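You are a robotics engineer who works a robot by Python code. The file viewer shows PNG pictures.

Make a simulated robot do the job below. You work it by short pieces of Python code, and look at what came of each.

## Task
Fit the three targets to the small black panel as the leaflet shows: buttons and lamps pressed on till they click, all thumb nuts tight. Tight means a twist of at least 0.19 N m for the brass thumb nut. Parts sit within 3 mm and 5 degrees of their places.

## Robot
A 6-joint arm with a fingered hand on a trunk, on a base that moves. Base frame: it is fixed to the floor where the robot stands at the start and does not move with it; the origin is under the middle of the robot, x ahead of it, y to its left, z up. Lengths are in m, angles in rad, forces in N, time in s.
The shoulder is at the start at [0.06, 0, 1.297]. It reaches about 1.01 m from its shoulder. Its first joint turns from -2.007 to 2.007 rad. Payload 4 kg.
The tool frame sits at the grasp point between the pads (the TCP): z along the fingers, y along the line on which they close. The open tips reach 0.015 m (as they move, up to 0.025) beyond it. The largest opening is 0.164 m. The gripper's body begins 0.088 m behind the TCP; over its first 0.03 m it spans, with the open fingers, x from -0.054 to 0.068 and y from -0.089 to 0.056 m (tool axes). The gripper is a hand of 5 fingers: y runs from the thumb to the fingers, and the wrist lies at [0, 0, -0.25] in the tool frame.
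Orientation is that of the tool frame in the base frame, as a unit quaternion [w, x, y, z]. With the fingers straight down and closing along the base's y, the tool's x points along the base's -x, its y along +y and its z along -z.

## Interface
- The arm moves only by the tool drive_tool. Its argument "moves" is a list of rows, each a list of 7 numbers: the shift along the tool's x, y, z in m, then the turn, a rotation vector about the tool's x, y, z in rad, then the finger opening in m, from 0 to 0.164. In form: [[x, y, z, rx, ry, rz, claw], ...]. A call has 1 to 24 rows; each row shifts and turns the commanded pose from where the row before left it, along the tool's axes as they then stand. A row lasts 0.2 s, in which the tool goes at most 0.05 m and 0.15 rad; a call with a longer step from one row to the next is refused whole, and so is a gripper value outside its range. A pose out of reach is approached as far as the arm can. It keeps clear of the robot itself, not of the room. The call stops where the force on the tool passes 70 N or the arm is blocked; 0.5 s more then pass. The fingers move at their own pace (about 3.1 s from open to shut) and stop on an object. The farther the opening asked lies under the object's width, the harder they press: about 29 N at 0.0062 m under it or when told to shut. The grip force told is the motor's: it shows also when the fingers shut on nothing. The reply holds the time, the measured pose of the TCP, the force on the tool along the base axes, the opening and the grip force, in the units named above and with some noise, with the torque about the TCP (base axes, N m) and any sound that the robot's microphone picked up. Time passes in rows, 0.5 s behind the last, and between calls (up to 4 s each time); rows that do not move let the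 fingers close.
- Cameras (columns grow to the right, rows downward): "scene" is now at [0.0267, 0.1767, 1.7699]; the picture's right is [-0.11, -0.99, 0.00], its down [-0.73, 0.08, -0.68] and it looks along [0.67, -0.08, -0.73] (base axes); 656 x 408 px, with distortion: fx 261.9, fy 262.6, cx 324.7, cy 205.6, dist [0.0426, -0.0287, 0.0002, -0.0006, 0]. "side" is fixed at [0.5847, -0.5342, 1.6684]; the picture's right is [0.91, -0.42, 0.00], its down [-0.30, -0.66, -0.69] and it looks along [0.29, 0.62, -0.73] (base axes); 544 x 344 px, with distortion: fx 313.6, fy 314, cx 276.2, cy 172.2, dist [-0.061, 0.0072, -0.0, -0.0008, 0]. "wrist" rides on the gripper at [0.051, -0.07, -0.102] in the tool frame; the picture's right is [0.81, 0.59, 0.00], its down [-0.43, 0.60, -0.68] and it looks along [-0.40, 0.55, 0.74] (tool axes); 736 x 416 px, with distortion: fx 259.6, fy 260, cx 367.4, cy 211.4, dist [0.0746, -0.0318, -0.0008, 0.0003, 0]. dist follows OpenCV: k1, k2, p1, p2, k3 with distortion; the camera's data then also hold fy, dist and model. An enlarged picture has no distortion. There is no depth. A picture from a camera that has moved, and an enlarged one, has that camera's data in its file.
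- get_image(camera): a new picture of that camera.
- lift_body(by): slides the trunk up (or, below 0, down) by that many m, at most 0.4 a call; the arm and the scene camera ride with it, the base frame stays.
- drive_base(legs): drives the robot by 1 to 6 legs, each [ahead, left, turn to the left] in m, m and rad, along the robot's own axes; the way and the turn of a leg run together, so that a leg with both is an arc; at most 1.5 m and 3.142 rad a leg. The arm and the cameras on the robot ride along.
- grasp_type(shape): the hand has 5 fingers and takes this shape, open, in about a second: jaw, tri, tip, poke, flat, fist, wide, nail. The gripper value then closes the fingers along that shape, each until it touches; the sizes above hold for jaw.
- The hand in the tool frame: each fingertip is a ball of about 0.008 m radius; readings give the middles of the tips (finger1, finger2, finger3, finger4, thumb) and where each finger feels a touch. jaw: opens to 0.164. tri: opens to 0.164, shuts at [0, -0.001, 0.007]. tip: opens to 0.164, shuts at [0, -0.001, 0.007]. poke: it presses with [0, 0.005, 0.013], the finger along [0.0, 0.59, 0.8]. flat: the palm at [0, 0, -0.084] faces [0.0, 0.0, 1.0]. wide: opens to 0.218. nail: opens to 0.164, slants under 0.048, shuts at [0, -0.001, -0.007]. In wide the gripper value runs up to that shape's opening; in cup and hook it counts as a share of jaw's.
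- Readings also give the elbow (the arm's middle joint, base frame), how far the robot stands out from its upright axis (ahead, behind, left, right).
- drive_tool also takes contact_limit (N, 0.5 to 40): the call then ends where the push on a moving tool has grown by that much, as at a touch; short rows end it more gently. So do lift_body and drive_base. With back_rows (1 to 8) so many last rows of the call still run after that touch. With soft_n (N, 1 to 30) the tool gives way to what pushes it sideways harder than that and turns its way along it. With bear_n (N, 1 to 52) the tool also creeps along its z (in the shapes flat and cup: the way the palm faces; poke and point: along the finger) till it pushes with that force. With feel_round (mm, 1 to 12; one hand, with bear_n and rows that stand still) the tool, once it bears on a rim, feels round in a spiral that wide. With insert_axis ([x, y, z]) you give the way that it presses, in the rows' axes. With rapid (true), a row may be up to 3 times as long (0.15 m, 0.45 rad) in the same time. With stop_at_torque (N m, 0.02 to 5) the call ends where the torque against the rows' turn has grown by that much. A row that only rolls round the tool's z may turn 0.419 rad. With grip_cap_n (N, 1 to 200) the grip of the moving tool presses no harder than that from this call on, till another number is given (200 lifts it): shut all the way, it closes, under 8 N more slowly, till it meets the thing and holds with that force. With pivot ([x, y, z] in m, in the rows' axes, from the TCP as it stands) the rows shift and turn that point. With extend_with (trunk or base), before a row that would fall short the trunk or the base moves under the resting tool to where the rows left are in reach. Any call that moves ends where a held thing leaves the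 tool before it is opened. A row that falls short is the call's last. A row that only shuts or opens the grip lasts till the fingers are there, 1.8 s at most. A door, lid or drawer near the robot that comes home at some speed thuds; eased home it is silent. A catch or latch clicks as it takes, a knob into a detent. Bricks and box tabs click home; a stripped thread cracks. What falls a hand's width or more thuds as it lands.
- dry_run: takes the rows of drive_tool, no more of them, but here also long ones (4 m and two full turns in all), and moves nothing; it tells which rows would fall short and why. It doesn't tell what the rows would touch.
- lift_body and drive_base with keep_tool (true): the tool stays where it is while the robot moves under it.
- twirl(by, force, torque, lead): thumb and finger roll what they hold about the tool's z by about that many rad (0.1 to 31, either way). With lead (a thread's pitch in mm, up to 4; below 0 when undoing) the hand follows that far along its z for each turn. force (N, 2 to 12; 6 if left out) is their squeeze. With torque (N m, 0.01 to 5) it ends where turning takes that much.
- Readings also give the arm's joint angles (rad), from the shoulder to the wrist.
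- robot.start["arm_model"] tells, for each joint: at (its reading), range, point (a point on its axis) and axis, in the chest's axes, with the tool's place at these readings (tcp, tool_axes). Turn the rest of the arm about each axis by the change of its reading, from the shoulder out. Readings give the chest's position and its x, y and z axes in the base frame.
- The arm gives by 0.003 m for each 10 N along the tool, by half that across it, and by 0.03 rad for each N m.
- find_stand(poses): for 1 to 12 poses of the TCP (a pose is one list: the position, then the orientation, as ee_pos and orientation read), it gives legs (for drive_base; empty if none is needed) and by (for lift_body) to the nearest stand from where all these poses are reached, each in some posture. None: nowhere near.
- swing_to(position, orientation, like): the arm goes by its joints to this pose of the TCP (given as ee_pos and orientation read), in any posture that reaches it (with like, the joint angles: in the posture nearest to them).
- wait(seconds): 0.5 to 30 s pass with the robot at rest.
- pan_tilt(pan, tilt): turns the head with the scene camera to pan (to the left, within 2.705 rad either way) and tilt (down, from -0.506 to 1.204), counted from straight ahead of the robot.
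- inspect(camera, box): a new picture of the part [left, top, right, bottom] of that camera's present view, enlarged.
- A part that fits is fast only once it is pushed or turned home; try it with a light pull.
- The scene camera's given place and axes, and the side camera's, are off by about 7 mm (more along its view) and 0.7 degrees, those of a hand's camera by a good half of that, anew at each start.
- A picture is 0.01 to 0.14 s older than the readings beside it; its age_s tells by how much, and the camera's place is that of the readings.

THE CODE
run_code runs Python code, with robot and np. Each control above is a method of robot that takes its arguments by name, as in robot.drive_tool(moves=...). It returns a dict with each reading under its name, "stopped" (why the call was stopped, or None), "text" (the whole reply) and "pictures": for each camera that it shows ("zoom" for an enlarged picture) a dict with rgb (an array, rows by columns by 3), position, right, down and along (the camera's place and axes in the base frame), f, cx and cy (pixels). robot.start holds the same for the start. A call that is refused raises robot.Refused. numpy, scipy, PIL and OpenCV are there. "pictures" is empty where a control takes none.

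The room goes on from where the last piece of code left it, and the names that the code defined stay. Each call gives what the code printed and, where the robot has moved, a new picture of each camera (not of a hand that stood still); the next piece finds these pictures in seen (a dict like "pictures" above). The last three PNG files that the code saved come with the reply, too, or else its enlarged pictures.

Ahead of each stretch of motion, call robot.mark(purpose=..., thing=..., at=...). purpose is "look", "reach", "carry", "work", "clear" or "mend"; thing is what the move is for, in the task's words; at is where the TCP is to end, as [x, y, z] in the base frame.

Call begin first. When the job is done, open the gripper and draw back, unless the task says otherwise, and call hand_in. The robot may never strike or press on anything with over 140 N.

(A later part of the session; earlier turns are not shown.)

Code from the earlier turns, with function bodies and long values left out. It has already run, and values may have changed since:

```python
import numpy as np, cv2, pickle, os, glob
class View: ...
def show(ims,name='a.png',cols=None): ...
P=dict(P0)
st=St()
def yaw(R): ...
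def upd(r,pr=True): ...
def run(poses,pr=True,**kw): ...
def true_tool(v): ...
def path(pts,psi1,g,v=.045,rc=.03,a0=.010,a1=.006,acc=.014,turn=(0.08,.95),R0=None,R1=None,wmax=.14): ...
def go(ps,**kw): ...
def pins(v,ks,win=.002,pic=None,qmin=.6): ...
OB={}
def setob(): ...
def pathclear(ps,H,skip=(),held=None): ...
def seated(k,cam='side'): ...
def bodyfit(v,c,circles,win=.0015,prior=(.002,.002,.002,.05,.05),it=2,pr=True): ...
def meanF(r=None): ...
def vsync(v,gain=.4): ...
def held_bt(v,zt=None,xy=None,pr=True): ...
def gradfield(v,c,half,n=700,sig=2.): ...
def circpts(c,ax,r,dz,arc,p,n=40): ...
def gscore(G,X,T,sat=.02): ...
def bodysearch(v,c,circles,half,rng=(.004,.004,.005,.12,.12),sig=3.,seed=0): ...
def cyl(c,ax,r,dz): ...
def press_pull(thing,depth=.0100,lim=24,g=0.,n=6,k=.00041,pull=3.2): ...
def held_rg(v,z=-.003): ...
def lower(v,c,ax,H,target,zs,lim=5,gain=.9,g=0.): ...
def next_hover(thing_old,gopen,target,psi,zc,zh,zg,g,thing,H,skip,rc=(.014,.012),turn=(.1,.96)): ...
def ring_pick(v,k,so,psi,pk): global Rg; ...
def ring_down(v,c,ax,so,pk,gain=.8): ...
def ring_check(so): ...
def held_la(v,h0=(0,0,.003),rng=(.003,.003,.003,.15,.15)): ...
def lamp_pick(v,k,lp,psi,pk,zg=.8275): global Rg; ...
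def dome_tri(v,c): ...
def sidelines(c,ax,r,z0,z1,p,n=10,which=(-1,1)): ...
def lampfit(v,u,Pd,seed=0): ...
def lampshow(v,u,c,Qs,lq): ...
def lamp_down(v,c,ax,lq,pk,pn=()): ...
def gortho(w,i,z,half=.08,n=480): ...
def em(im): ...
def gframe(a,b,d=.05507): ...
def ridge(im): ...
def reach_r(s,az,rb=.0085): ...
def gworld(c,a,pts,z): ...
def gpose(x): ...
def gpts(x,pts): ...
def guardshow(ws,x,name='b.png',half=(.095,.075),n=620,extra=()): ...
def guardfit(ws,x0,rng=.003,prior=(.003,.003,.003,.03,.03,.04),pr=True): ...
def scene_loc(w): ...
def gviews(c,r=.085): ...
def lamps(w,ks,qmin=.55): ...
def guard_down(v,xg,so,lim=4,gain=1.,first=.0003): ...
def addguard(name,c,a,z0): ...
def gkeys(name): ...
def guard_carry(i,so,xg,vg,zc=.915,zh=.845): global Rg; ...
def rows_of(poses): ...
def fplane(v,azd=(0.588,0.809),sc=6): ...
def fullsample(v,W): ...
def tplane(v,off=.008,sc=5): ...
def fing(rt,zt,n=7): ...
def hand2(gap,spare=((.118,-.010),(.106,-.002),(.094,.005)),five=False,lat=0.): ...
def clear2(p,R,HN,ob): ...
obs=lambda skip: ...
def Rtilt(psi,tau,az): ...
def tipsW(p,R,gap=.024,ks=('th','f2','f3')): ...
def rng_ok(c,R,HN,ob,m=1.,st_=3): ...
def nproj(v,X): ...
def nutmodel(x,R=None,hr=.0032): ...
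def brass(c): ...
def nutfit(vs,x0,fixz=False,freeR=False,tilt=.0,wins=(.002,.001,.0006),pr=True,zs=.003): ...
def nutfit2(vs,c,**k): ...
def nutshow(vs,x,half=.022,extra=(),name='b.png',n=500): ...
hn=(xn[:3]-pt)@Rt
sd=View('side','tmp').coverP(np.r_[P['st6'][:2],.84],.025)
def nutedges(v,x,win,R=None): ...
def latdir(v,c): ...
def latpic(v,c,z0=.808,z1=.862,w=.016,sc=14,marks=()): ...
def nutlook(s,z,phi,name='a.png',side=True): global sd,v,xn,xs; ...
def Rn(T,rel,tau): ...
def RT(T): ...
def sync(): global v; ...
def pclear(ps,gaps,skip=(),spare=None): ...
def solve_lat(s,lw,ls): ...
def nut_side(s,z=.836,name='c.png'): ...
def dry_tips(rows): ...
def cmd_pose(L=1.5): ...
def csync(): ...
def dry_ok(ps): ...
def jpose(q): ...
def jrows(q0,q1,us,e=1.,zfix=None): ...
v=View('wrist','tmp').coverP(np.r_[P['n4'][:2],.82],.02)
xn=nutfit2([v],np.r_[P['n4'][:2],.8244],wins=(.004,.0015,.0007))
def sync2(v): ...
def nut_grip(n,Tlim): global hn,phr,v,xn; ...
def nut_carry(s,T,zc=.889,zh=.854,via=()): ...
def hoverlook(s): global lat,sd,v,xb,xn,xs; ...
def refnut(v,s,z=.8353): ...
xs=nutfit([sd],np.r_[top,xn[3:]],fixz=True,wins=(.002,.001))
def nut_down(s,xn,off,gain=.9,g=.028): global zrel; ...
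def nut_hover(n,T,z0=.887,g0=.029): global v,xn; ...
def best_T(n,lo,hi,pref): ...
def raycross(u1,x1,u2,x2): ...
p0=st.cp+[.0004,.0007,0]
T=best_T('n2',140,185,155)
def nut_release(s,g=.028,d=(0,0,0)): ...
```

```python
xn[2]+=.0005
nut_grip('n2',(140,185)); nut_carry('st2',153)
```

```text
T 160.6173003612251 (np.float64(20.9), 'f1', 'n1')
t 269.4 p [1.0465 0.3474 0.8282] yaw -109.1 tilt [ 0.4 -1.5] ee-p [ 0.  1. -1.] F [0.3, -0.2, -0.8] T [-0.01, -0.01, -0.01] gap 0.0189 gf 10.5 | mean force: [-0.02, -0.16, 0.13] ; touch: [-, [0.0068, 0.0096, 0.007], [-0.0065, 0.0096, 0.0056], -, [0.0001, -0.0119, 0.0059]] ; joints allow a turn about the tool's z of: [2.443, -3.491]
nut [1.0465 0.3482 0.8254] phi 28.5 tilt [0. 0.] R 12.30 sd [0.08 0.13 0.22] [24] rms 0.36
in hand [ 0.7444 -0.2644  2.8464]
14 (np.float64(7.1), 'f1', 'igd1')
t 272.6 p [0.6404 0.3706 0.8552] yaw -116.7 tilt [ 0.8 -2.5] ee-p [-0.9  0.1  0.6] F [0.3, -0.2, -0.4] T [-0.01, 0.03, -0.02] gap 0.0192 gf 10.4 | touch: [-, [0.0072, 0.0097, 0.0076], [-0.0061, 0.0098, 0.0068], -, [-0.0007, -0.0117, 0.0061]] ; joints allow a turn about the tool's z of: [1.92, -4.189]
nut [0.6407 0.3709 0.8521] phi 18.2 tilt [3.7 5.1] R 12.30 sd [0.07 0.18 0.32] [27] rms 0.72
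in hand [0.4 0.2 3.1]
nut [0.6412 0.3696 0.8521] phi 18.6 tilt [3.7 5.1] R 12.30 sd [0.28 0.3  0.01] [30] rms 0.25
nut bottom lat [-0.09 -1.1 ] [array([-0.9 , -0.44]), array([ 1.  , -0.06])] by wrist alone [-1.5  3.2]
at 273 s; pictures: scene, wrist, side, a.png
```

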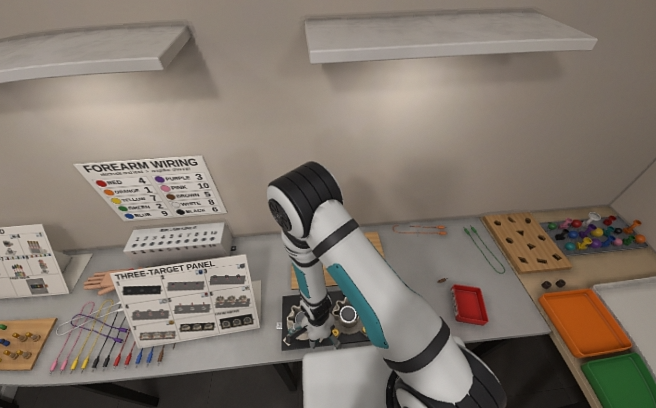

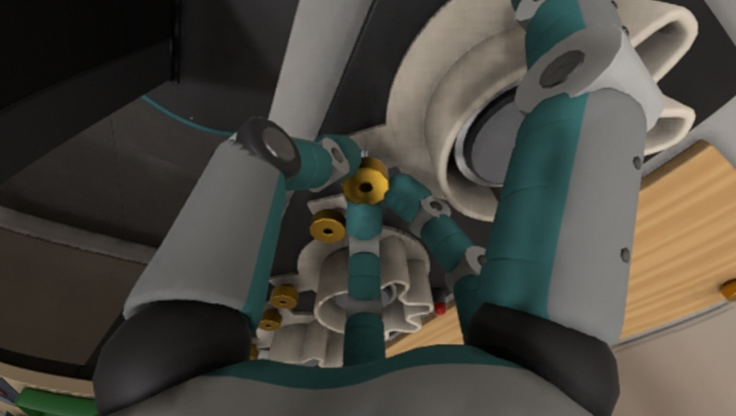

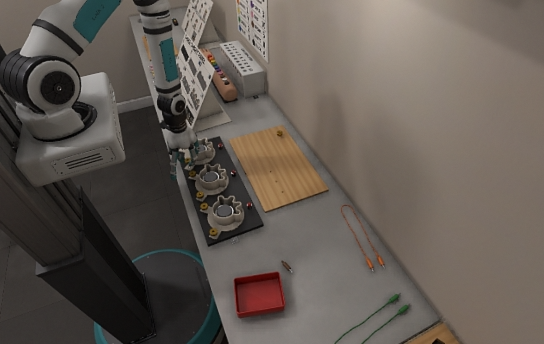

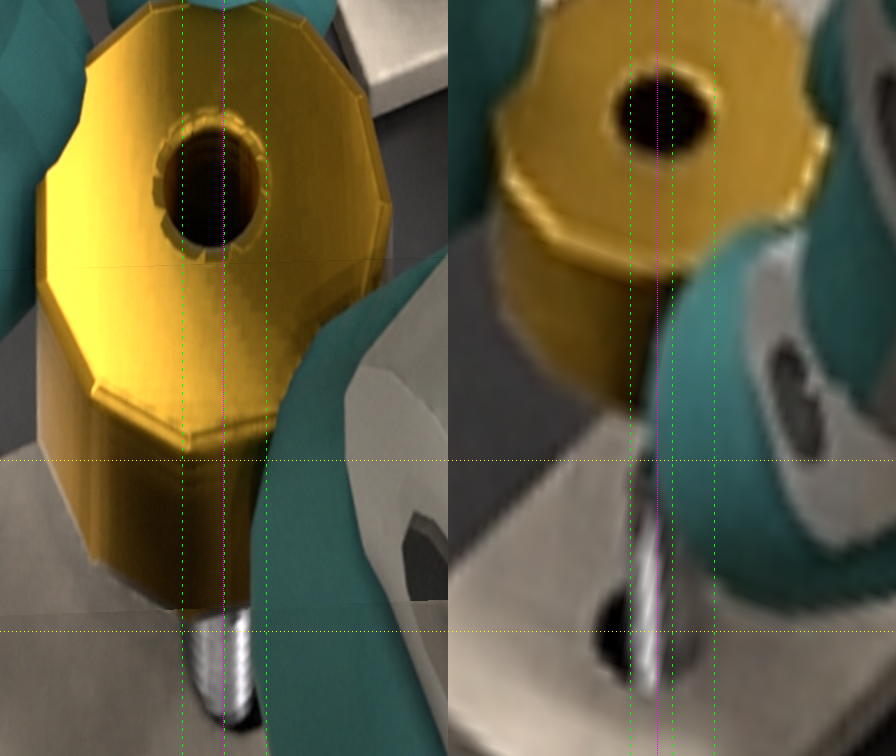

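```python
def holefit(u,c):
    pos,Rc=u.pose(); e=latdir(u,c); d=(c-pos)/np.linalg.norm(c-pos); f=np.cross(d,e); g=np.arange(-.0055,.00551,.00008); A,B=np.meshgrid(g,g)
    W=c+A[...,None]*e+B[...,None]*f; im=np.array(u.sample(W.reshape(-1,3))[0],float).reshape(*A.shape,3).sum(-1)
    ring=np.median(im[np.hypot(A,B)>.0048]); core=np.percentile(im,8); m=(im<core+.35*(ring-core)).astype(np.uint8)
    n,lab=cv2.connectedComponents(m); k=lab[len(g)//2,len(g)//2]; m=lab==k
    return c+A[m].mean()*e+B[m].mean()*f
xn0=nutfit([v],np.r_[xn[:4],0,0],wins=(.001,.0006)); xs0=nutfit([sd],xn0,fixz=True,wins=(.002,.001))
e=refnut(v,'st3',.8352)
hw=holefit(v,xn0[:3]); hs=holefit(sd,xs0[:3]); print('holes',((hw-P['st2'])*1e3).round(2),((hs-P['st2'])*1e3).round(2))
print('cross fit',((raycross(v,xn0,sd,xs0)-P['st2'])*1e3).round(2),'cross holes',((raycross(v,hw,sd,hs)-P['st2'])*1e3).round(2))
nutshow([v,sd],xn0,half=.026,n=600)
```

```text
nut [0.6406 0.371  0.8519] phi 19.7 tilt [ 0. -0.] R 12.30 sd [0.07 0.17 0.28] [24] rms 0.69
nut [0.6405 0.3706 0.8519] phi 19.6 tilt [ 0. -0.] R 12.30 sd [0.38 0.3  0.01] [25] rms 0.26
nut [0.6406 0.3127 0.8343] phi 7.9 tilt [0. 0.] R 12.30 sd [0.09 0.29 0.29] [39] rms 1.07
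view error by st3 [ 0.6  -0.95 -0.92]
holes [-0.19  2.68 22.62] [-0.64  2.02 22.87]
cross fit [-0.25  2.2  22.64] cross holes [-0.38  2.57 22.46]
at 273 s; pictures: b.png
```

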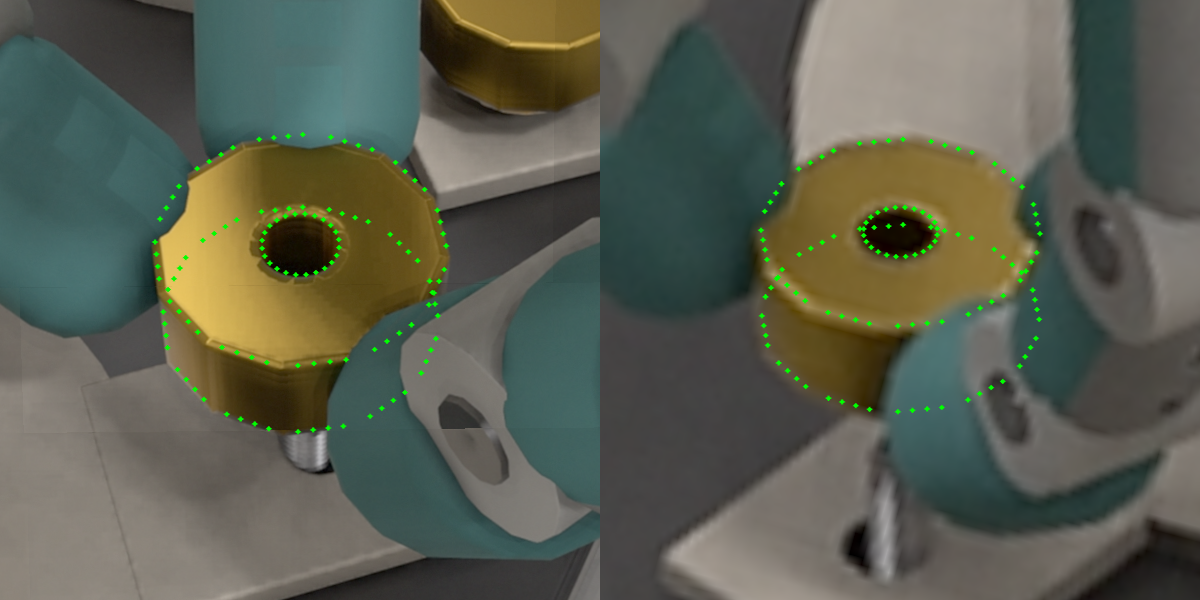

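```python
xn=xn0; r=nut_down('st2',xn,np.array([-.0003,.0024]),gain=.85)
nutlook('st2',st.p[2]-.003,0)
```

```text
release with top at 0.8374999999999999 (np.float64(2.5), 'f2', 'igd1') shift [ 0.255 -2.04   0.   ]
t 274.0 p [0.6402 0.3698 0.8419] yaw -116.7 tilt [-0.2 -2.3] ee-p [-0.9 -0.6 -0.5] F [0.3, 0.0, 0.0] T [-0.06, 0.04, -0.02] gap 0.0192 gf 10.6 | touch: [-, [0.0068, 0.0095, 0.0073], [-0.0066, 0.0099, 0.007], -, [-0.0016, -0.0121, 0.0061]] ; joints allow a turn about the tool's z of: [1.92, -4.014]
nut [0.6403 0.3698 0.8382] phi 20.3 tilt [0. 0.] R 12.30 sd [0.07 0.2  0.32] [26] rms 1.54
in hand [0.1 0.1 3.7]
nut [0.6413 0.3688 0.8382] phi 16.3 tilt [0. 0.] R 12.30 sd [0.38 0.34 0.01] [23] rms 0.21
lat [('wrist', np.float64(-0.08)), ('side', np.float64(0.47))]
at 274 s; pictures: scene, wrist, side, a.png
```

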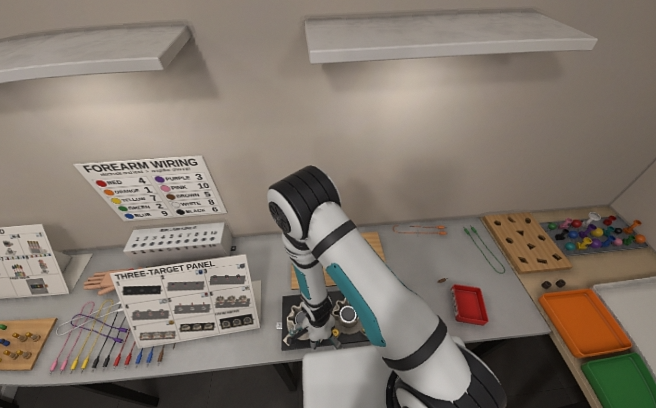

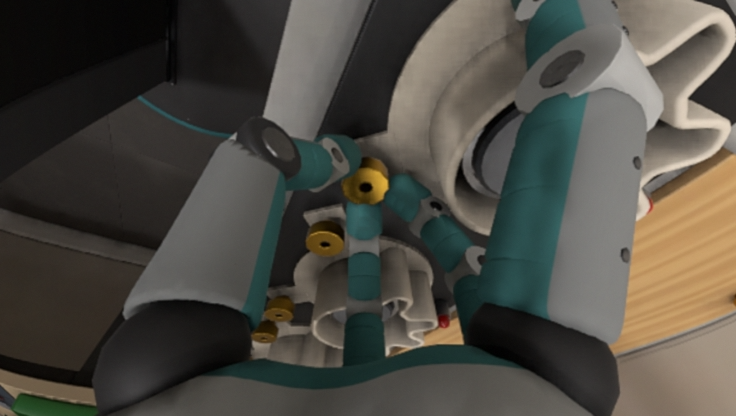

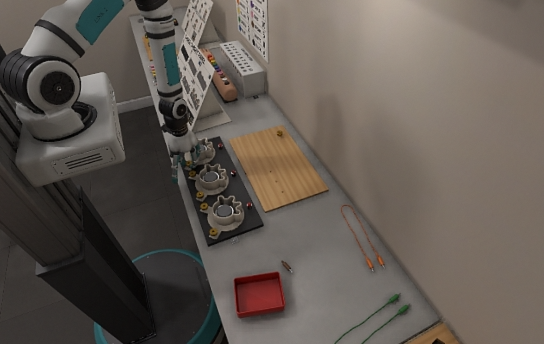

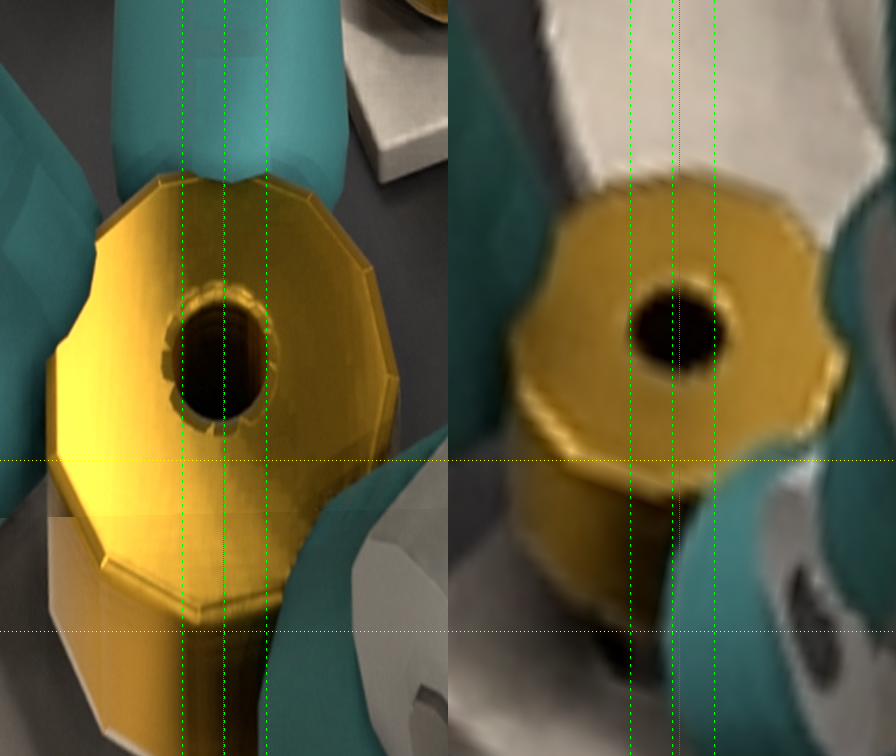

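```python
T=best_T('n1',175,215,195); print(T)
nut_release('st2',.029); nut_hover('n1',T,g0=.029)
try: ux=[nut_side(s) for s in ('st2',)]
except Exception as ex: print(ex)
```

```text
nut [1.0379 0.3999 0.8244] phi -4.7 tilt [-0. -0.] R 12.30 sd [0.29 0.36 0.01] [25] rms 0.26
190.32386901443215
release clearance (np.float64(1.2), 'f2', 'igd1')
t 275.5 p [0.6397 0.3696 0.8415] yaw -116.8 tilt [ 0.  -2.5] ee-p [ 1.  -0.9 -1.2] F [-0.8, -0.5, 1.0] T [0.0, -0.02, -0.04] gap 0.0308 gf 0.0 | mean force: [-0.14, -0.29, 0.09] ; joints allow a turn about the tool's z of: [1.92, -4.014]
14 (np.float64(4.9), 'f3', 'in_st2') (np.float64(13.1), 'f1', 'igd1')
t 278.7 p [1.0399 0.3966 0.8477] yaw -79.9 tilt [-3.5 -4.1] ee-p [-1.8  1.3 -2.1] F [0.6, 0.2, 0.4] T [0.0, 0.02, 0.0] gap 0.0359 gf 0.1 | joints allow a turn about the tool's z of: [2.793, -3.142]
nut [1.0379 0.3992 0.8271] phi 16.8 tilt [-0.  0.] R 12.30 sd [0.1  0.05 0.18] [47] rms 0.72
tcp [1.0399 0.3966 0.8477]
nut [0.6407 0.3675 0.836 ] phi 21.9 tilt [-0. -0.] R 12.30 sd [0.21 0.23 0.01] [39] rms 0.21
st2 top z from side 0.8350 lat -0.08 phi 21.9
at 279 s; pictures: scene, wrist, side, b.png
```

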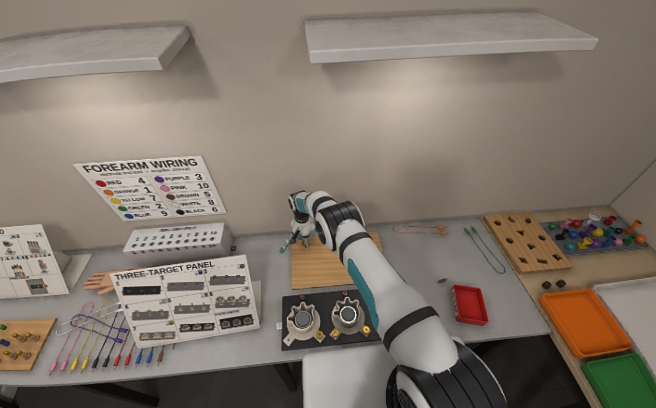

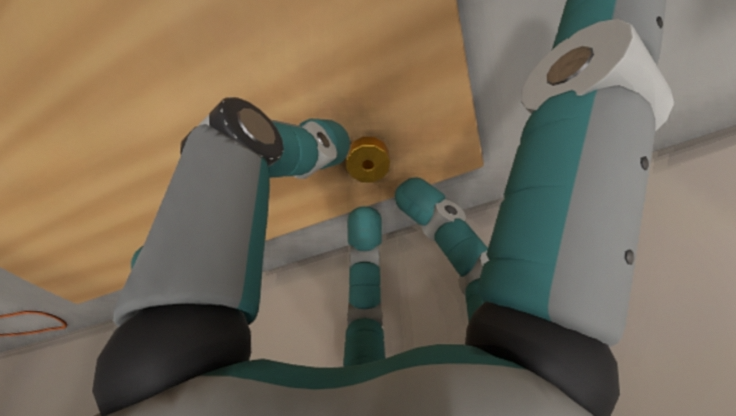

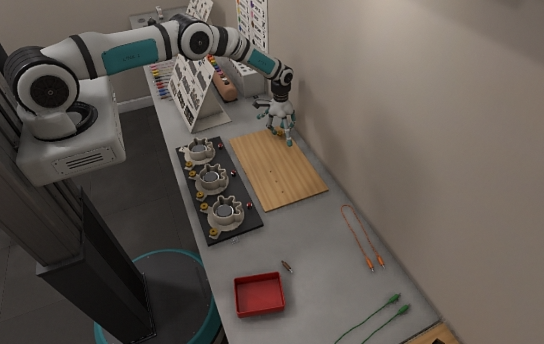

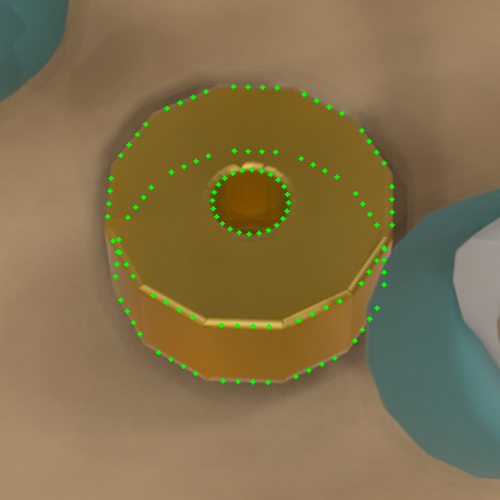

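```python
def nut_carry(s,T,zc=.889,zh=.854,via=()):
    Rg=RT(T); hv=np.r_[P[s][:2],zh]-Rg@np.r_[-.0003,.0003,hn[2]]
    robot.mark(purpose='carry',thing='thumb nut',at=(hv-[0,0,zh-.839]).tolist())
    ps=path([[*st.cp[:2],zc]]+[list(a) for a in via]+[[*hv[:2],zc],hv],np.radians(T-270),0.,rc=[.03]+[.05]*len(via)+[.014],turn=(.2,.6),a0=.006,a1=.005)
    pc=min(clear2(p,R,hand2(.024),OB) for p,R,g in ps[1:]); pl=pathclear(ps,hand2(.024)[0].tolist(),list(OB)); print(len(ps),pc,pl); assert pc[0]>3 and pl[0]>8 and dry_ok(ps)
    go(ps); hoverlook(s)
xn[2]+=.0005
nut_grip('n1',(175,215)); nut_carry('st1',207)
xn0=nutfit([v],np.r_[xn[:4],0,0],wins=(.001,.0006)); xs0=nutfit([sd],xn0,fixz=True,wins=(.002,.001))
hw=holefit(v,xn0[:3]); hs=holefit(sd,xs0[:3]); print('holes lat',(hw-P['st1'])@latdir(v,P['st1'])*1e3,(hs-P['st1'])@latdir(sd,P['st1'])*1e3,'cross',((raycross(v,hw,sd,hs)-P['st1'])*1e3).round(2))
```

```text
T 181.80183335986501 (np.float64(28.6), 'f3', 'pg_n2')
t 281.2 p [1.037  0.4021 0.8286] yaw -88.1 tilt [-2.3  2.6] ee-p [-1.  -0.4  0.2] F [0.8, -0.4, 0.3] T [0.03, 0.01, 0.0] gap 0.0189 gf 6.4 | mean force: [-0.13, -0.13, 0.24] ; touch: [-, [0.0072, 0.0087, 0.0054], [-0.0057, 0.0114, 0.0068], -, [-0.0008, -0.0108, 0.0072]] ; joints allow a turn about the tool's z of: [2.618, -3.142]
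nut [1.0551 0.3871 0.8009] phi 21.7 tilt [-0.  0.] R 12.30 sd [0.56 0.48 0.92] [6] rms 0.40
in hand [-15.6767  17.7158  27.5829]
Traceback (most recent call last):
  File "code154", line 8, in <module>
    nut_grip('n1',(175,215)); nut_carry('st1',207)
                              ~~~~~~~~~^^^^^^^^^^^
  File "code154", line 5, in nut_carry
    pc=min(clear2(p,R,hand2(.024),OB) for p,R,g in ps[1:]); pl=pathclear(ps,hand2(.024)[0].tolist(),list(OB)); print(len(ps),pc,pl); assert pc[0]>3 and pl[0]>8 and dry_ok(ps)
                                                               ~~~~~~~~~^^^^^^^^^^^^^^^^^^^^^^^^^^^^^^^^^^^^^
TypeError: list indices must be integers or slices, not tuple
at 281 s; pictures: scene, wrist, side, 1369_zoom.png, 1370_zoom.png
```

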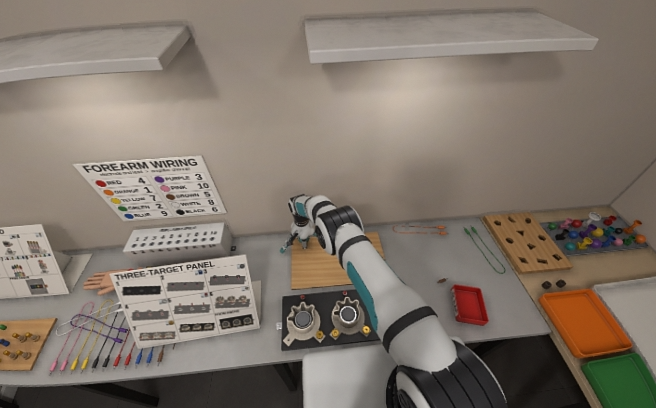

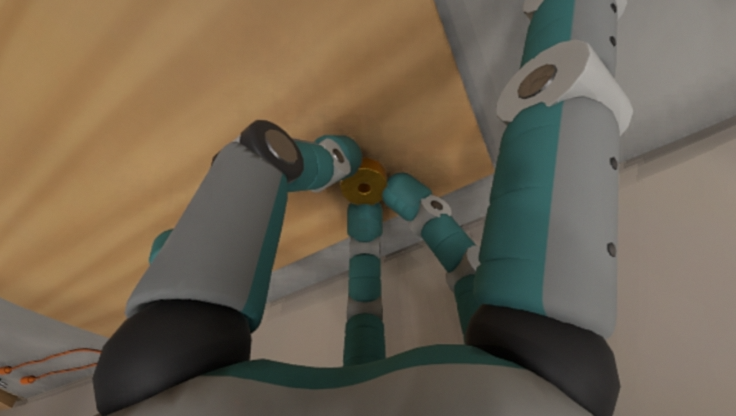

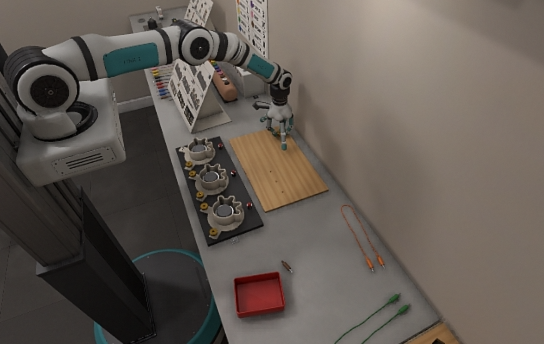

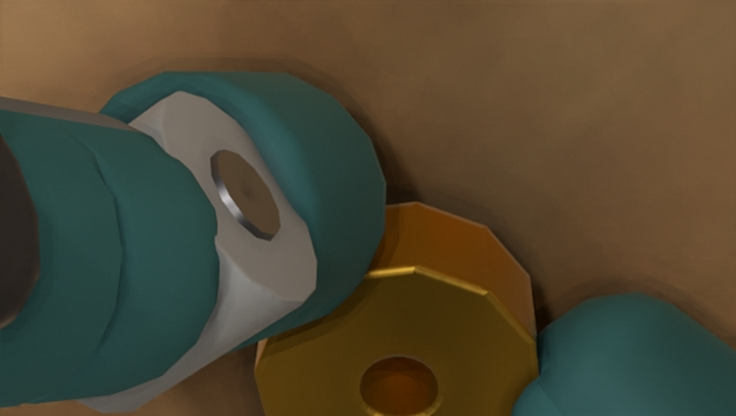

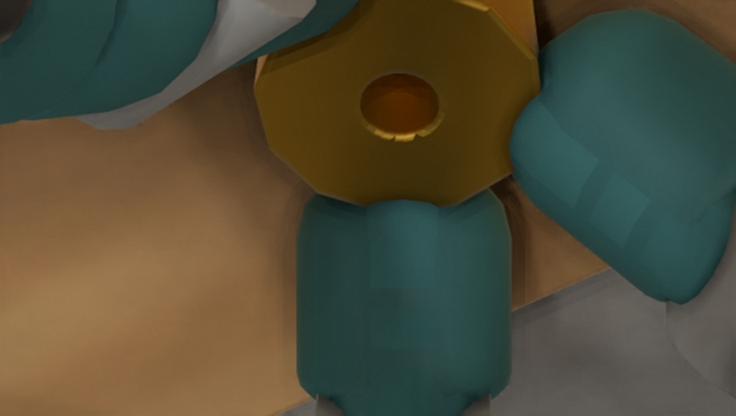

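```python
v=View('wrist','tmp').coverP(st.p-[0,0,.008],.02); pt,Rt=true_tool(v); xn=nutfit2([v],pt+Rt@[0,0,.004],wins=(.003,.001,.0006)); hn=(xn[:3]-pt)@Rt; phr=xn[3]-yaw(Rt); print('in hand',hn*1e3)
assert np.abs(hn[:2]).max()<.003 and 0<hn[2]<.0056
def nut_carry(s,T,zc=.889,zh=.854,via=()):
    Rg=RT(T); hv=np.r_[P[s][:2],zh]-Rg@np.r_[-.0003,.0003,hn[2]]
    robot.mark(purpose='carry',thing='thumb nut',at=(hv-[0,0,zh-.839]).tolist())
    ps=path([[*st.cp[:2],zc]]+[list(a) for a in via]+[[*hv[:2],zc],hv],np.radians(T-270),0.,rc=[.03]+[.05]*len(via)+[.014],turn=(.2,.6),a0=.006,a1=.005)
    pc=min(clear2(p,R,hand2(.024),OB) for p,R,g in ps[1:]); pl=pathclear(ps,hand2(.024)[0],list(OB)); print(len(ps),pc,pl); assert pc[0]>3 and pl[0]>8 and dry_ok(ps)
    go(ps); hoverlook(s)
nut_carry('st1',207)
xn0=nutfit([v],np.r_[xn[:4],0,0],wins=(.001,.0006)); xs0=nutfit([sd],xn0,fixz=True,wins=(.002,.001))
hw=holefit(v,xn0[:3]); hs=holefit(sd,xs0[:3]); print('holes lat',(hw-P['st1'])@latdir(v,P['st1'])*1e3,(hs-P['st1'])@latdir(sd,P['st1'])*1e3,'cross',((raycross(v,hw,sd,hs)-P['st1'])*1e3).round(2))
```

```text
nut [1.037  0.4016 0.8247] phi -10.6 tilt [ 0. -0.] R 12.30 sd [0.13 0.1  0.25] [26] rms 0.89
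in hand [-0.4886  0.0753  3.8905]
14 (np.float64(4.9), 'f4', 'igd1') (np.float64(24.1), 'wall')
t 284.4 p [0.6404 0.4815 0.8571] yaw -63.2 tilt [ 1.9 -4.2] ee-p [ 0.4  1.2 -2. ] F [-0.8, -0.6, 0.3] T [0.02, -0.01, -0.01] gap 0.019 gf 7.0 | touch: [-, [0.0068, 0.0094, 0.0062], [-0.0067, 0.0116, 0.0067], -, [0.0004, -0.0106, 0.0056]] ; joints allow a turn about the tool's z of: [2.618, -3.491]
nut [0.6417 0.4809 0.8528] phi 15.6 tilt [2.3 3.3] R 12.30 sd [0.15 0.11 0.31] [24] rms 0.46
in hand [-1.1  0.9  4.3]
nut [0.6425 0.4795 0.8528] phi 4.6 tilt [2.3 3.3] R 12.30 sd [0.5  0.34 0.01] [19] rms 0.28
nut bottom lat [-2.38 -0.86] [array([-0.21, -0.98]), array([ 1.  , -0.05])] by wrist alone [-1.6  2.8]
nut [0.6419 0.481  0.8521] phi 14.6 tilt [0. 0.] R 12.30 sd [0.18 0.06 0.25] [24] rms 0.98
nut [0.6422 0.4808 0.8521] phi 9.9 tilt [0. 0.] R 12.30 sd [0.48 0.38 0.01] [22] rms 0.31
holes lat -2.082956021698592 -0.3085628153852644 cross [-0.25  2.24 22.48]
at 284 s; pictures: scene, wrist, side, a.png
```

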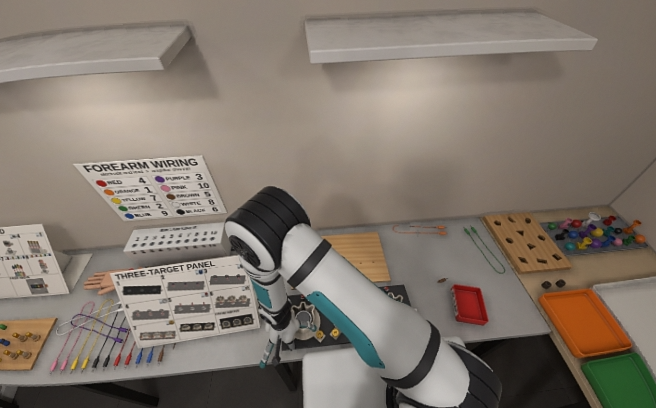

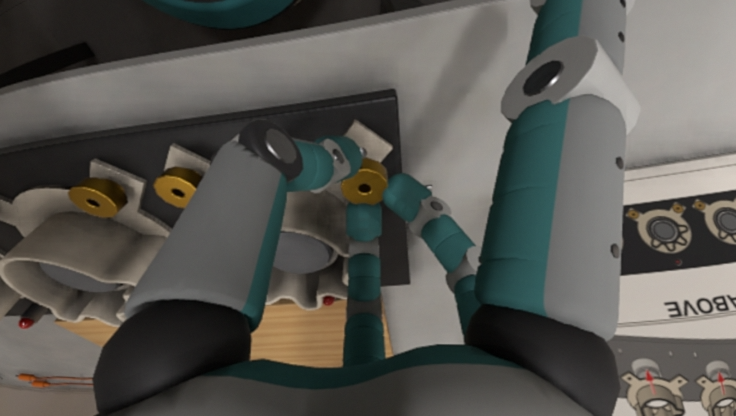

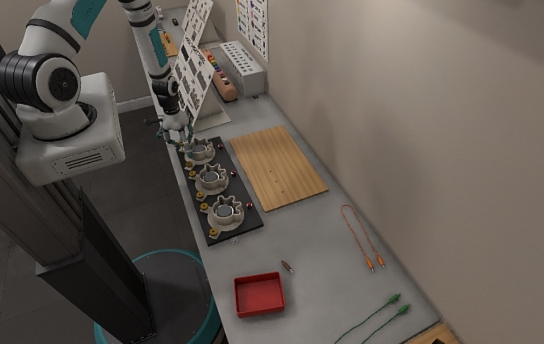

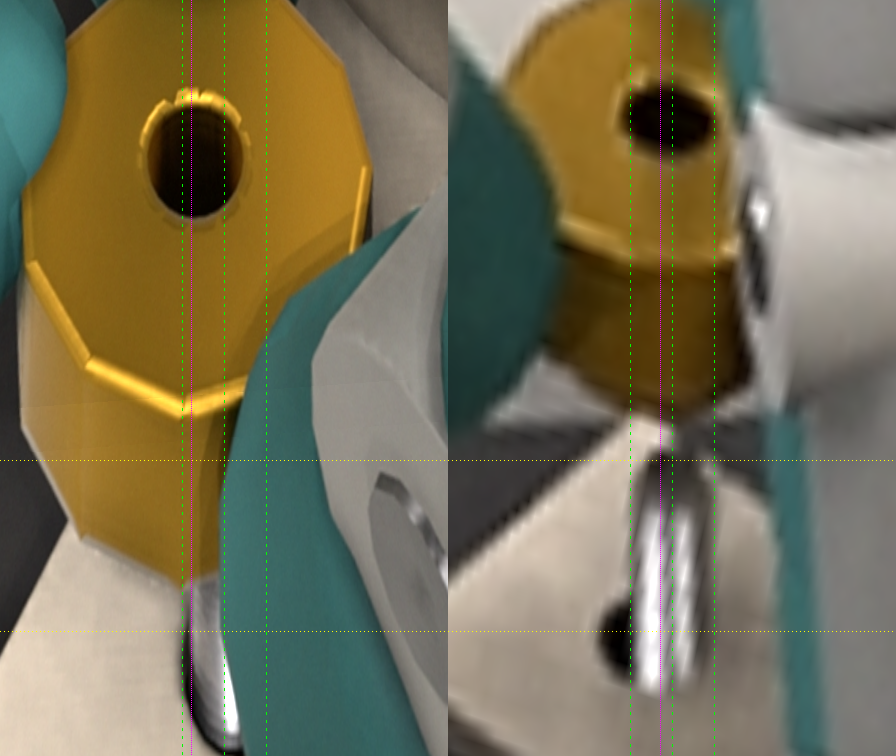

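```python
xn=xn0; r=nut_down('st1',xn,solve_lat('st1',-2.8,-.15),gain=.9)
nutlook('st1',st.p[2]-.004,0)
```

```text
release with top at 0.8399999999999996 (np.float64(2.5), 'f3', 'igd1_l3_42') shift [-0.0051 -2.5754  0.    ]
t 285.7 p [0.6385 0.4792 0.8453] yaw -63.2 tilt [ 1.1 -3.4] ee-p [ 1.3 -0.4 -0.2] F [0.0, 0.1, -0.8] T [0.03, -0.02, -0.03] gap 0.0204 gf 6.6 | touch: [-, [0.0072, 0.0096, 0.0055], [-0.0064, 0.0107, 0.006], -, [0.0001, -0.0116, 0.0059]] ; joints allow a turn about the tool's z of: [2.793, -3.491]
nut [0.6395 0.4789 0.8415] phi 17.4 tilt [-0. -0.] R 12.30 sd [0.14 0.05 0.2 ] [23] rms 0.49
in hand [-0.7  0.7  3.8]
nut [0.6421 0.4775 0.8415] phi 16.0 tilt [-0. -0.] R 12.30 sd [0.47 0.41 0.01] [18] rms 0.39
lat [('wrist', np.float64(0.41)), ('side', np.float64(-0.25))]
at 286 s; pictures: scene, wrist, side, a.png
```

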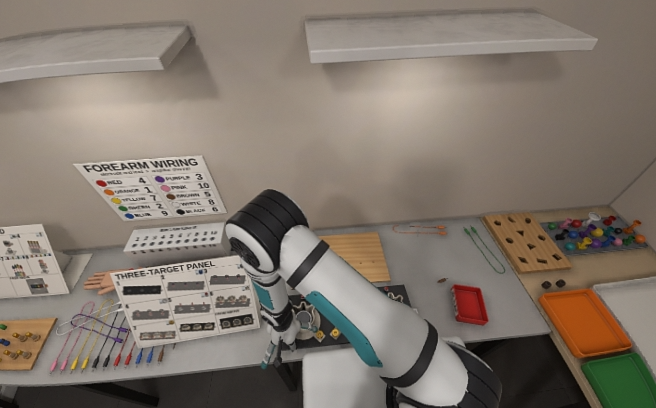

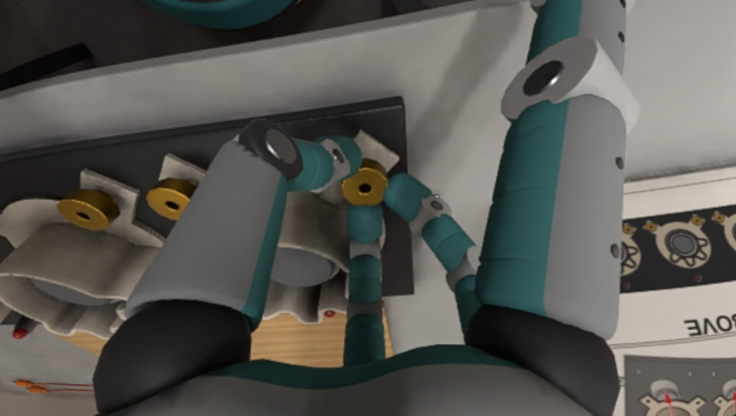

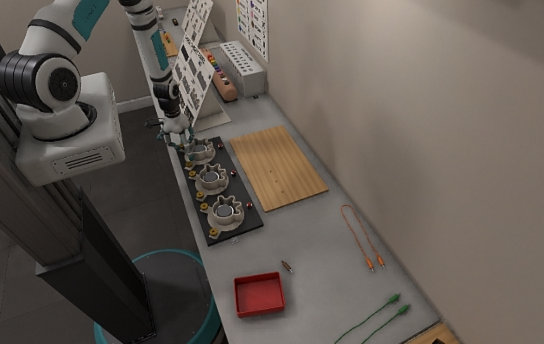

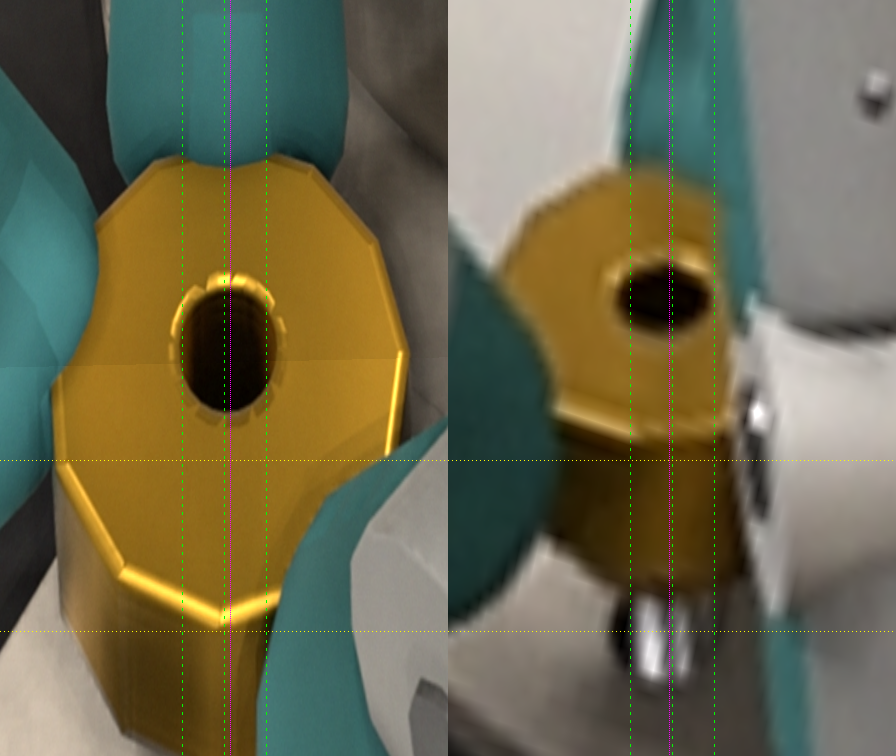

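```python
nut_release('st1',.028)
ps=[(st.cp+[0,0,z],st.cR,.028) for z in (.008,.028,.046,.050)]
go(ps)
robot.mark(purpose='reach',thing='thumb nut',at=[*P['st1'][:2],.850])
r=robot.grasp_type(shape='poke'); upd(r); print(r['text'])
ux=nut_side('st1')
sd=View('side','tmp').coverP(st.p+[0,0,.03],.11); show([sd.aim(st.p+[0,0,.03],(.12,.11),800,gain=1.4)],'a.png',1)
```

```text
release clearance (np.float64(2.2), 'f4', 'in_st2')
t 286.9 p [0.6405 0.4788 0.8442] yaw -63.2 tilt [ 3.8 -5.3] ee-p [-1.  -0.5  0.2] F [-1.8, 1.2, 0.2] T [-0.03, -0.02, 0.05] gap 0.0271 gf 0.1 | mean force: [-0.1, -0.05, 0.0] ; touch: [-, -, [-0.0307, 0.0406, -0.0151], -, -] ; joints allow a turn about the tool's z of: [2.793, -3.491]
t 288.2 p [0.64   0.4784 0.894 ] yaw -63.3 tilt [ 2.1 -5.1] ee-p [ 0.2 -0.7  1.8] F [-0.7, 0.8, -0.2] T [0.03, -0.01, 0.01] gap 0.0287 gf 0.1 | joints allow a turn about the tool's z of: [2.618, -3.316]
t 289.8 p [0.6399 0.4784 0.894 ] yaw -63.2 tilt [ 2.2 -5.2] ee-p [ 0.2 -0.7  1.8] F [0.4, 0.9, 0.0] T [0.01, 0.03, 0.01] gap 0.0 gf 0.1 | 
clock: 289.8
ee_pos: [0.6401, 0.4777, 0.8958]
orientation: [0.003, 0.524, 0.852, -0.002]
force: [0.4, 0.9, 0.0]
torque: [0.01, 0.03, 0.01]
finger_gap: 0.0
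grasp_force: 0.1
shape: poke
fingertips: [[0.0241, -0.008, -0.0298], [0.0154, 0.0202, -0.0312], [-0.0159, 0.0198, -0.0308], [-0.0244, -0.0067, -0.0289], [-0.0004, 0.0041, 0.004]]
joint angles: [-0.845, 0.876, 0.0, 2.142, -0.024, 0.126, 0.398]
elbow: [0.5815, 0.4107, 1.5423]
trunk travel left (down, up): [-0.874, 0.116]
robot x, y, heading: [0.3217, 0.1919, -0.003]
stands out: [0.403, 0.325, 0.371, 0.321]
chest position: [0.3237, 0.1933, 1.3461]
chest axes: [[1.0, -0.0044, -0.0009], [0.0044, 1.0, -0.0023], [0.0009, 0.0023, 1.0]]
head pan, tilt: [-0.112, 0.824]
nut [0.6424 0.4771 0.836 ] phi -5.2 tilt [-0. -0.] R 12.30 sd [0.22 0.29 0.01] [34] rms 0.21
st1 top z from side 0.8346 lat 0.03 phi 24.8
at 290 s; pictures: scene, wrist, side, a.png
```

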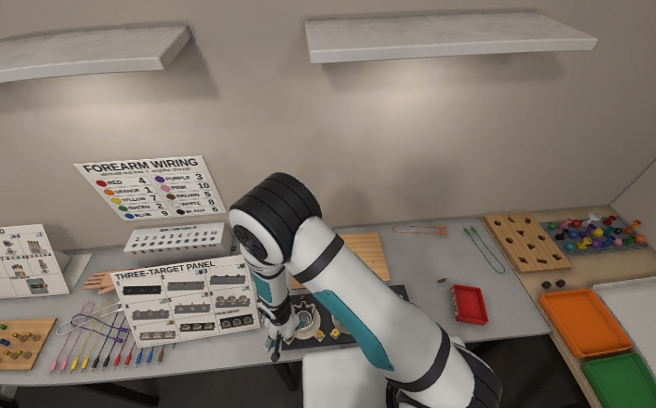

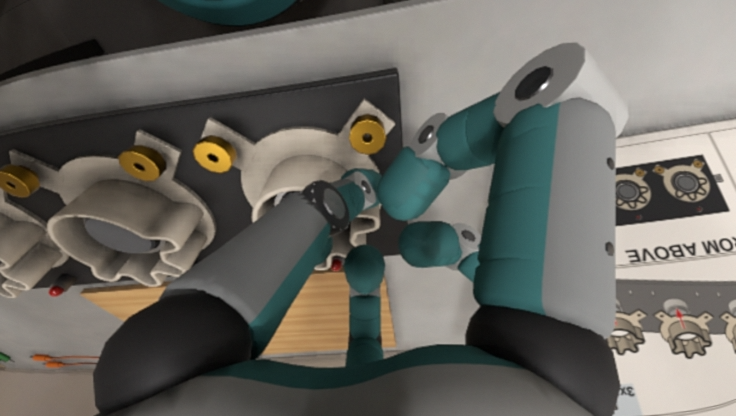

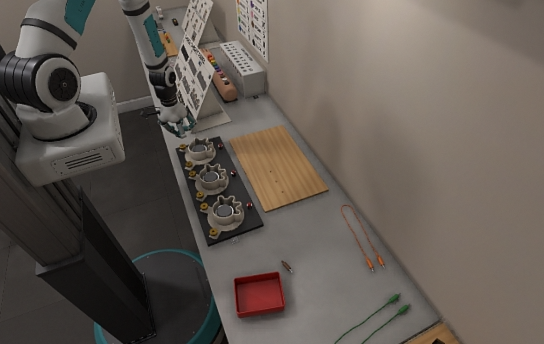

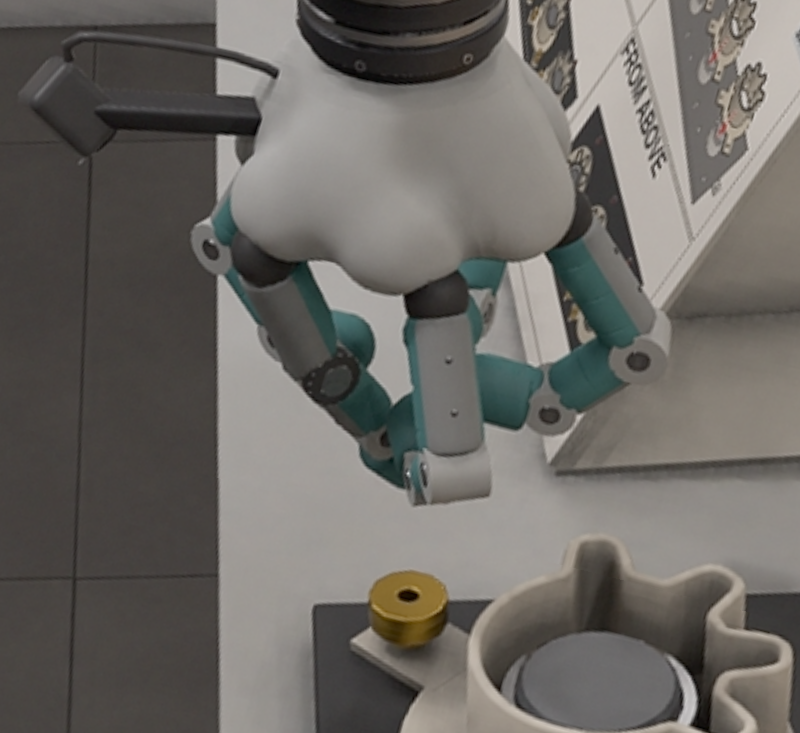

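```python
TIP=np.array([-.0004,.0041,.004]); GP=.164
v=View('wrist','tmp').coverP(np.r_[P['st1'][:2],.83],.02); xn=nutfit2([v],np.r_[P['st1'][:2],.835],wins=(.004,.0015,.0007)); sync2(v)
pos=v.pose()[0]; d=xn[:3]-pos; cN=pos+d*(.8349-pos[2])/d[2]; print('nut',cN,'fit',xn[:3])
def orbit(c,a0,turns,n=12,rc=.0085,z=None,R=None,tip=None):
    R=st.cR if R is None else R; o=R@(TIP if tip is None else tip); z=st.cp[2] if z is None else z
    return [(np.r_[c[:2]+rc*np.array([np.cos(a),np.sin(a)])-o[:2],z],R,GP) for a in a0-2*np.pi*np.arange(1,int(round(turns*n))+1)/n]
cN=(cN+xn[:3])/2; a0=np.radians(180); o=st.cR@TIP; pt_=np.r_[cN[:2]+.008*np.array([np.cos(a0),np.sin(a0)])-o[:2],cN[2]+.012]
robot.mark(purpose='reach',thing='thumb nut',at=pt_.tolist())
ps=path([pt_+[0,0,.003]],st.psi,GP,a0=.01,a1=.004,R1=st.cR); print([np.round(p[0],4).tolist() for p in ps])
r=go(ps,grip_cap_n=200)
r=go([(st.cp,st.cR,GP)]*3,bear_n=5,insert_axis=[0,0,1]); print(r['text'][:900])
```

```text
nut [0.6414 0.4792 0.8349] phi 21.6 tilt [-0.  0.] R 12.30 sd [0.13 0.04 0.25] [38] rms 0.38
nut [0.6414 0.4792 0.8349] fit [0.6414 0.4792 0.8349]
[[0.6377, 0.4782, 0.8843], [0.6341, 0.478, 0.869], [0.6305, 0.4777, 0.8538], [0.6296, 0.4777, 0.8499]]
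t 291.1 p [0.6296 0.4781 0.8515] yaw -63.2 tilt [ 1.1 -4.5] ee-p [-0.5 -0.9 -2.2] F [-0.9, 0.0, 0.3] T [0.01, -0.02, -0.02] gap 0.0 gf 0.0 | touch: [-, -, -, -, [0.0, 0.0012, 0.0144]] ; joints allow a turn about the tool's z of: [2.793, -3.491]
t 292.2 p [0.6294 0.4779 0.851 ] yaw -63.2 tilt [ 0.7 -5.2] ee-p [-0.6 -1.  -2.1] F [-0.6, -2.2, 7.3] T [-0.01, 0.0, -0.01] gap 0.0 gf 0.1 | mean force: [-1.39, -0.25, 4.02] ; touch: [-, -, -, -, [-0.0003, 0.0004, 0.0138]] ; joints allow a turn about the tool's z of: [2.793, -3.665]
clock: 292.2
ee_pos: [0.6288, 0.4769, 0.8489]
orientation: [0.003, 0.524, 0.852, -0.002]
force: [-0.6, -2.2, 7.3]
mean force: [-1.39, -0.25, 4.02]
torque: [-0.01, 0.0, -0.01]
finger_gap: 0.0
grasp_force: 0.1
shape: poke
fingertips: [[0.0258, -0.009, -0.0318], [0.0164, 0.0209, -0.0318], [-0.0153, 0.0221, -0.0321], [-0.0257, -0.0084, -0.0318], [0.0, 0.0015, 0.0059]]
touch: [-, -, -, -, [-0.0003, 0.0004, 0.0138]]
joint angles: [-0.867, 1.005, 0.0, 2.086, -0.059, 0.052, 0.456]
elbow: [0.5909, 0.4321, 1.5009]
joints allow a turn about the tool's z of: [2.793, -3.665]
trunk travel left (down, up): [-0.874, 0.116]
robot x, y, heading: [0.3216, 0.1919, -0.003]
stands out: [0.393, 0.325, 0.371, 0.321]
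chest position: [0.3236, 0.1916, 1.3461]
chest axes: [[1.0, -0.0045, -0.0005], [0.0045, 1.0, -0.0019], [0.0005, 0.0019, 1.0]]
head pan, tilt: [-0.112, 0.824]
at 292 s; pictures: scene, wrist, side, 1413_zoom.png, 1414_zoom.png
```

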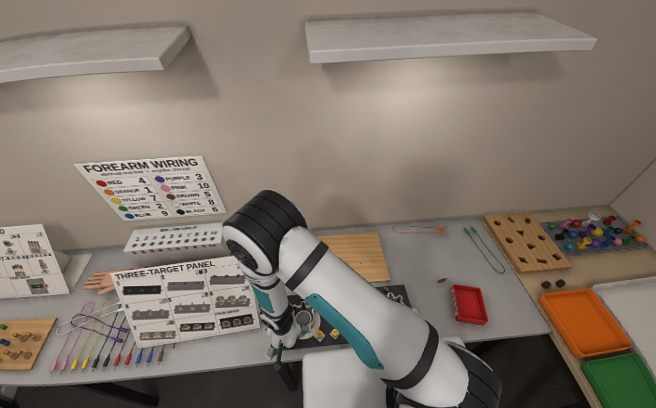

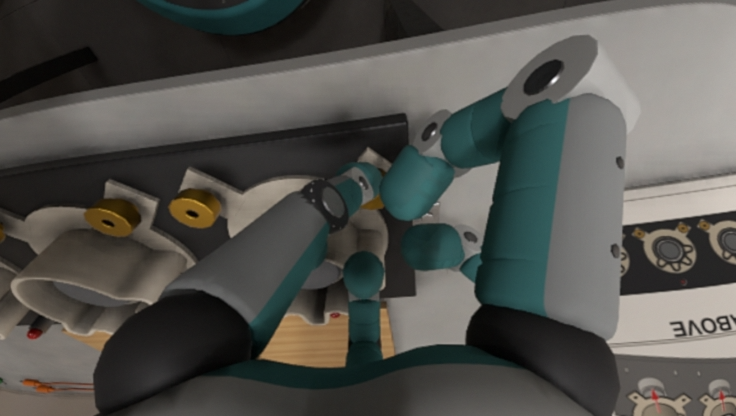

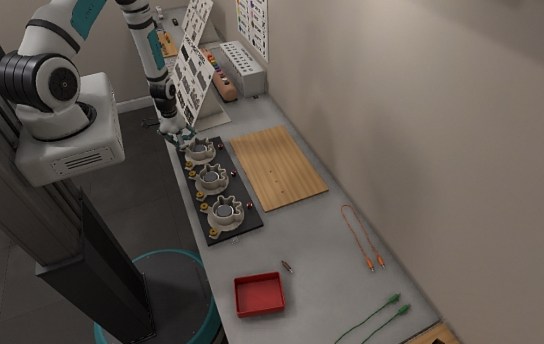

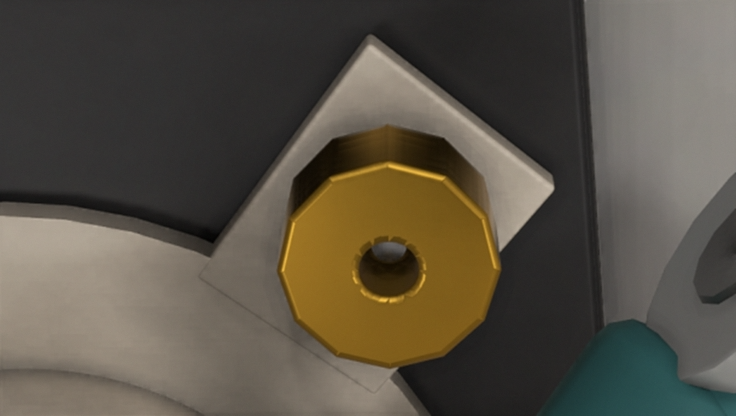

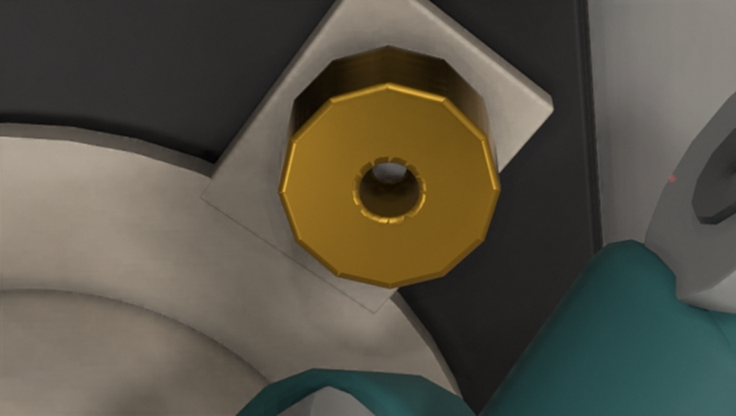

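```python
TIP=np.array([0,.001,.006])
sd=View('side','tmp').coverP(np.r_[P['st1'][:2],.84],.03); v=View('wrist','tmp').coverP(np.r_[P['st1'][:2],.835],.022); pt,Rt=true_tool(v); tc=pt+Rt@TIP; print(tc,tc[:2]-P['st1'][:2])
try: e=refnut(v,'st2',.835)
except Exception as ex: print(ex)
show([latpic(sd,P['st1'],w=.03,z1=.87,sc=10,marks=[tc]),latpic(v,P['st1'],w=.03,z1=.87,sc=10,marks=[tc])],'a.png',2)
```

```text
[0.6303 0.4783 0.845 ] [-0.0122 -0.0004]
nut [0.6416 0.3692 0.8362] phi -7.1 tilt [0. 0.] R 12.30 sd [0.18 0.24 0.25] [45] rms 1.54
view error by st2 [0.8  0.59 1.22]
at 292 s; pictures: a.png
```

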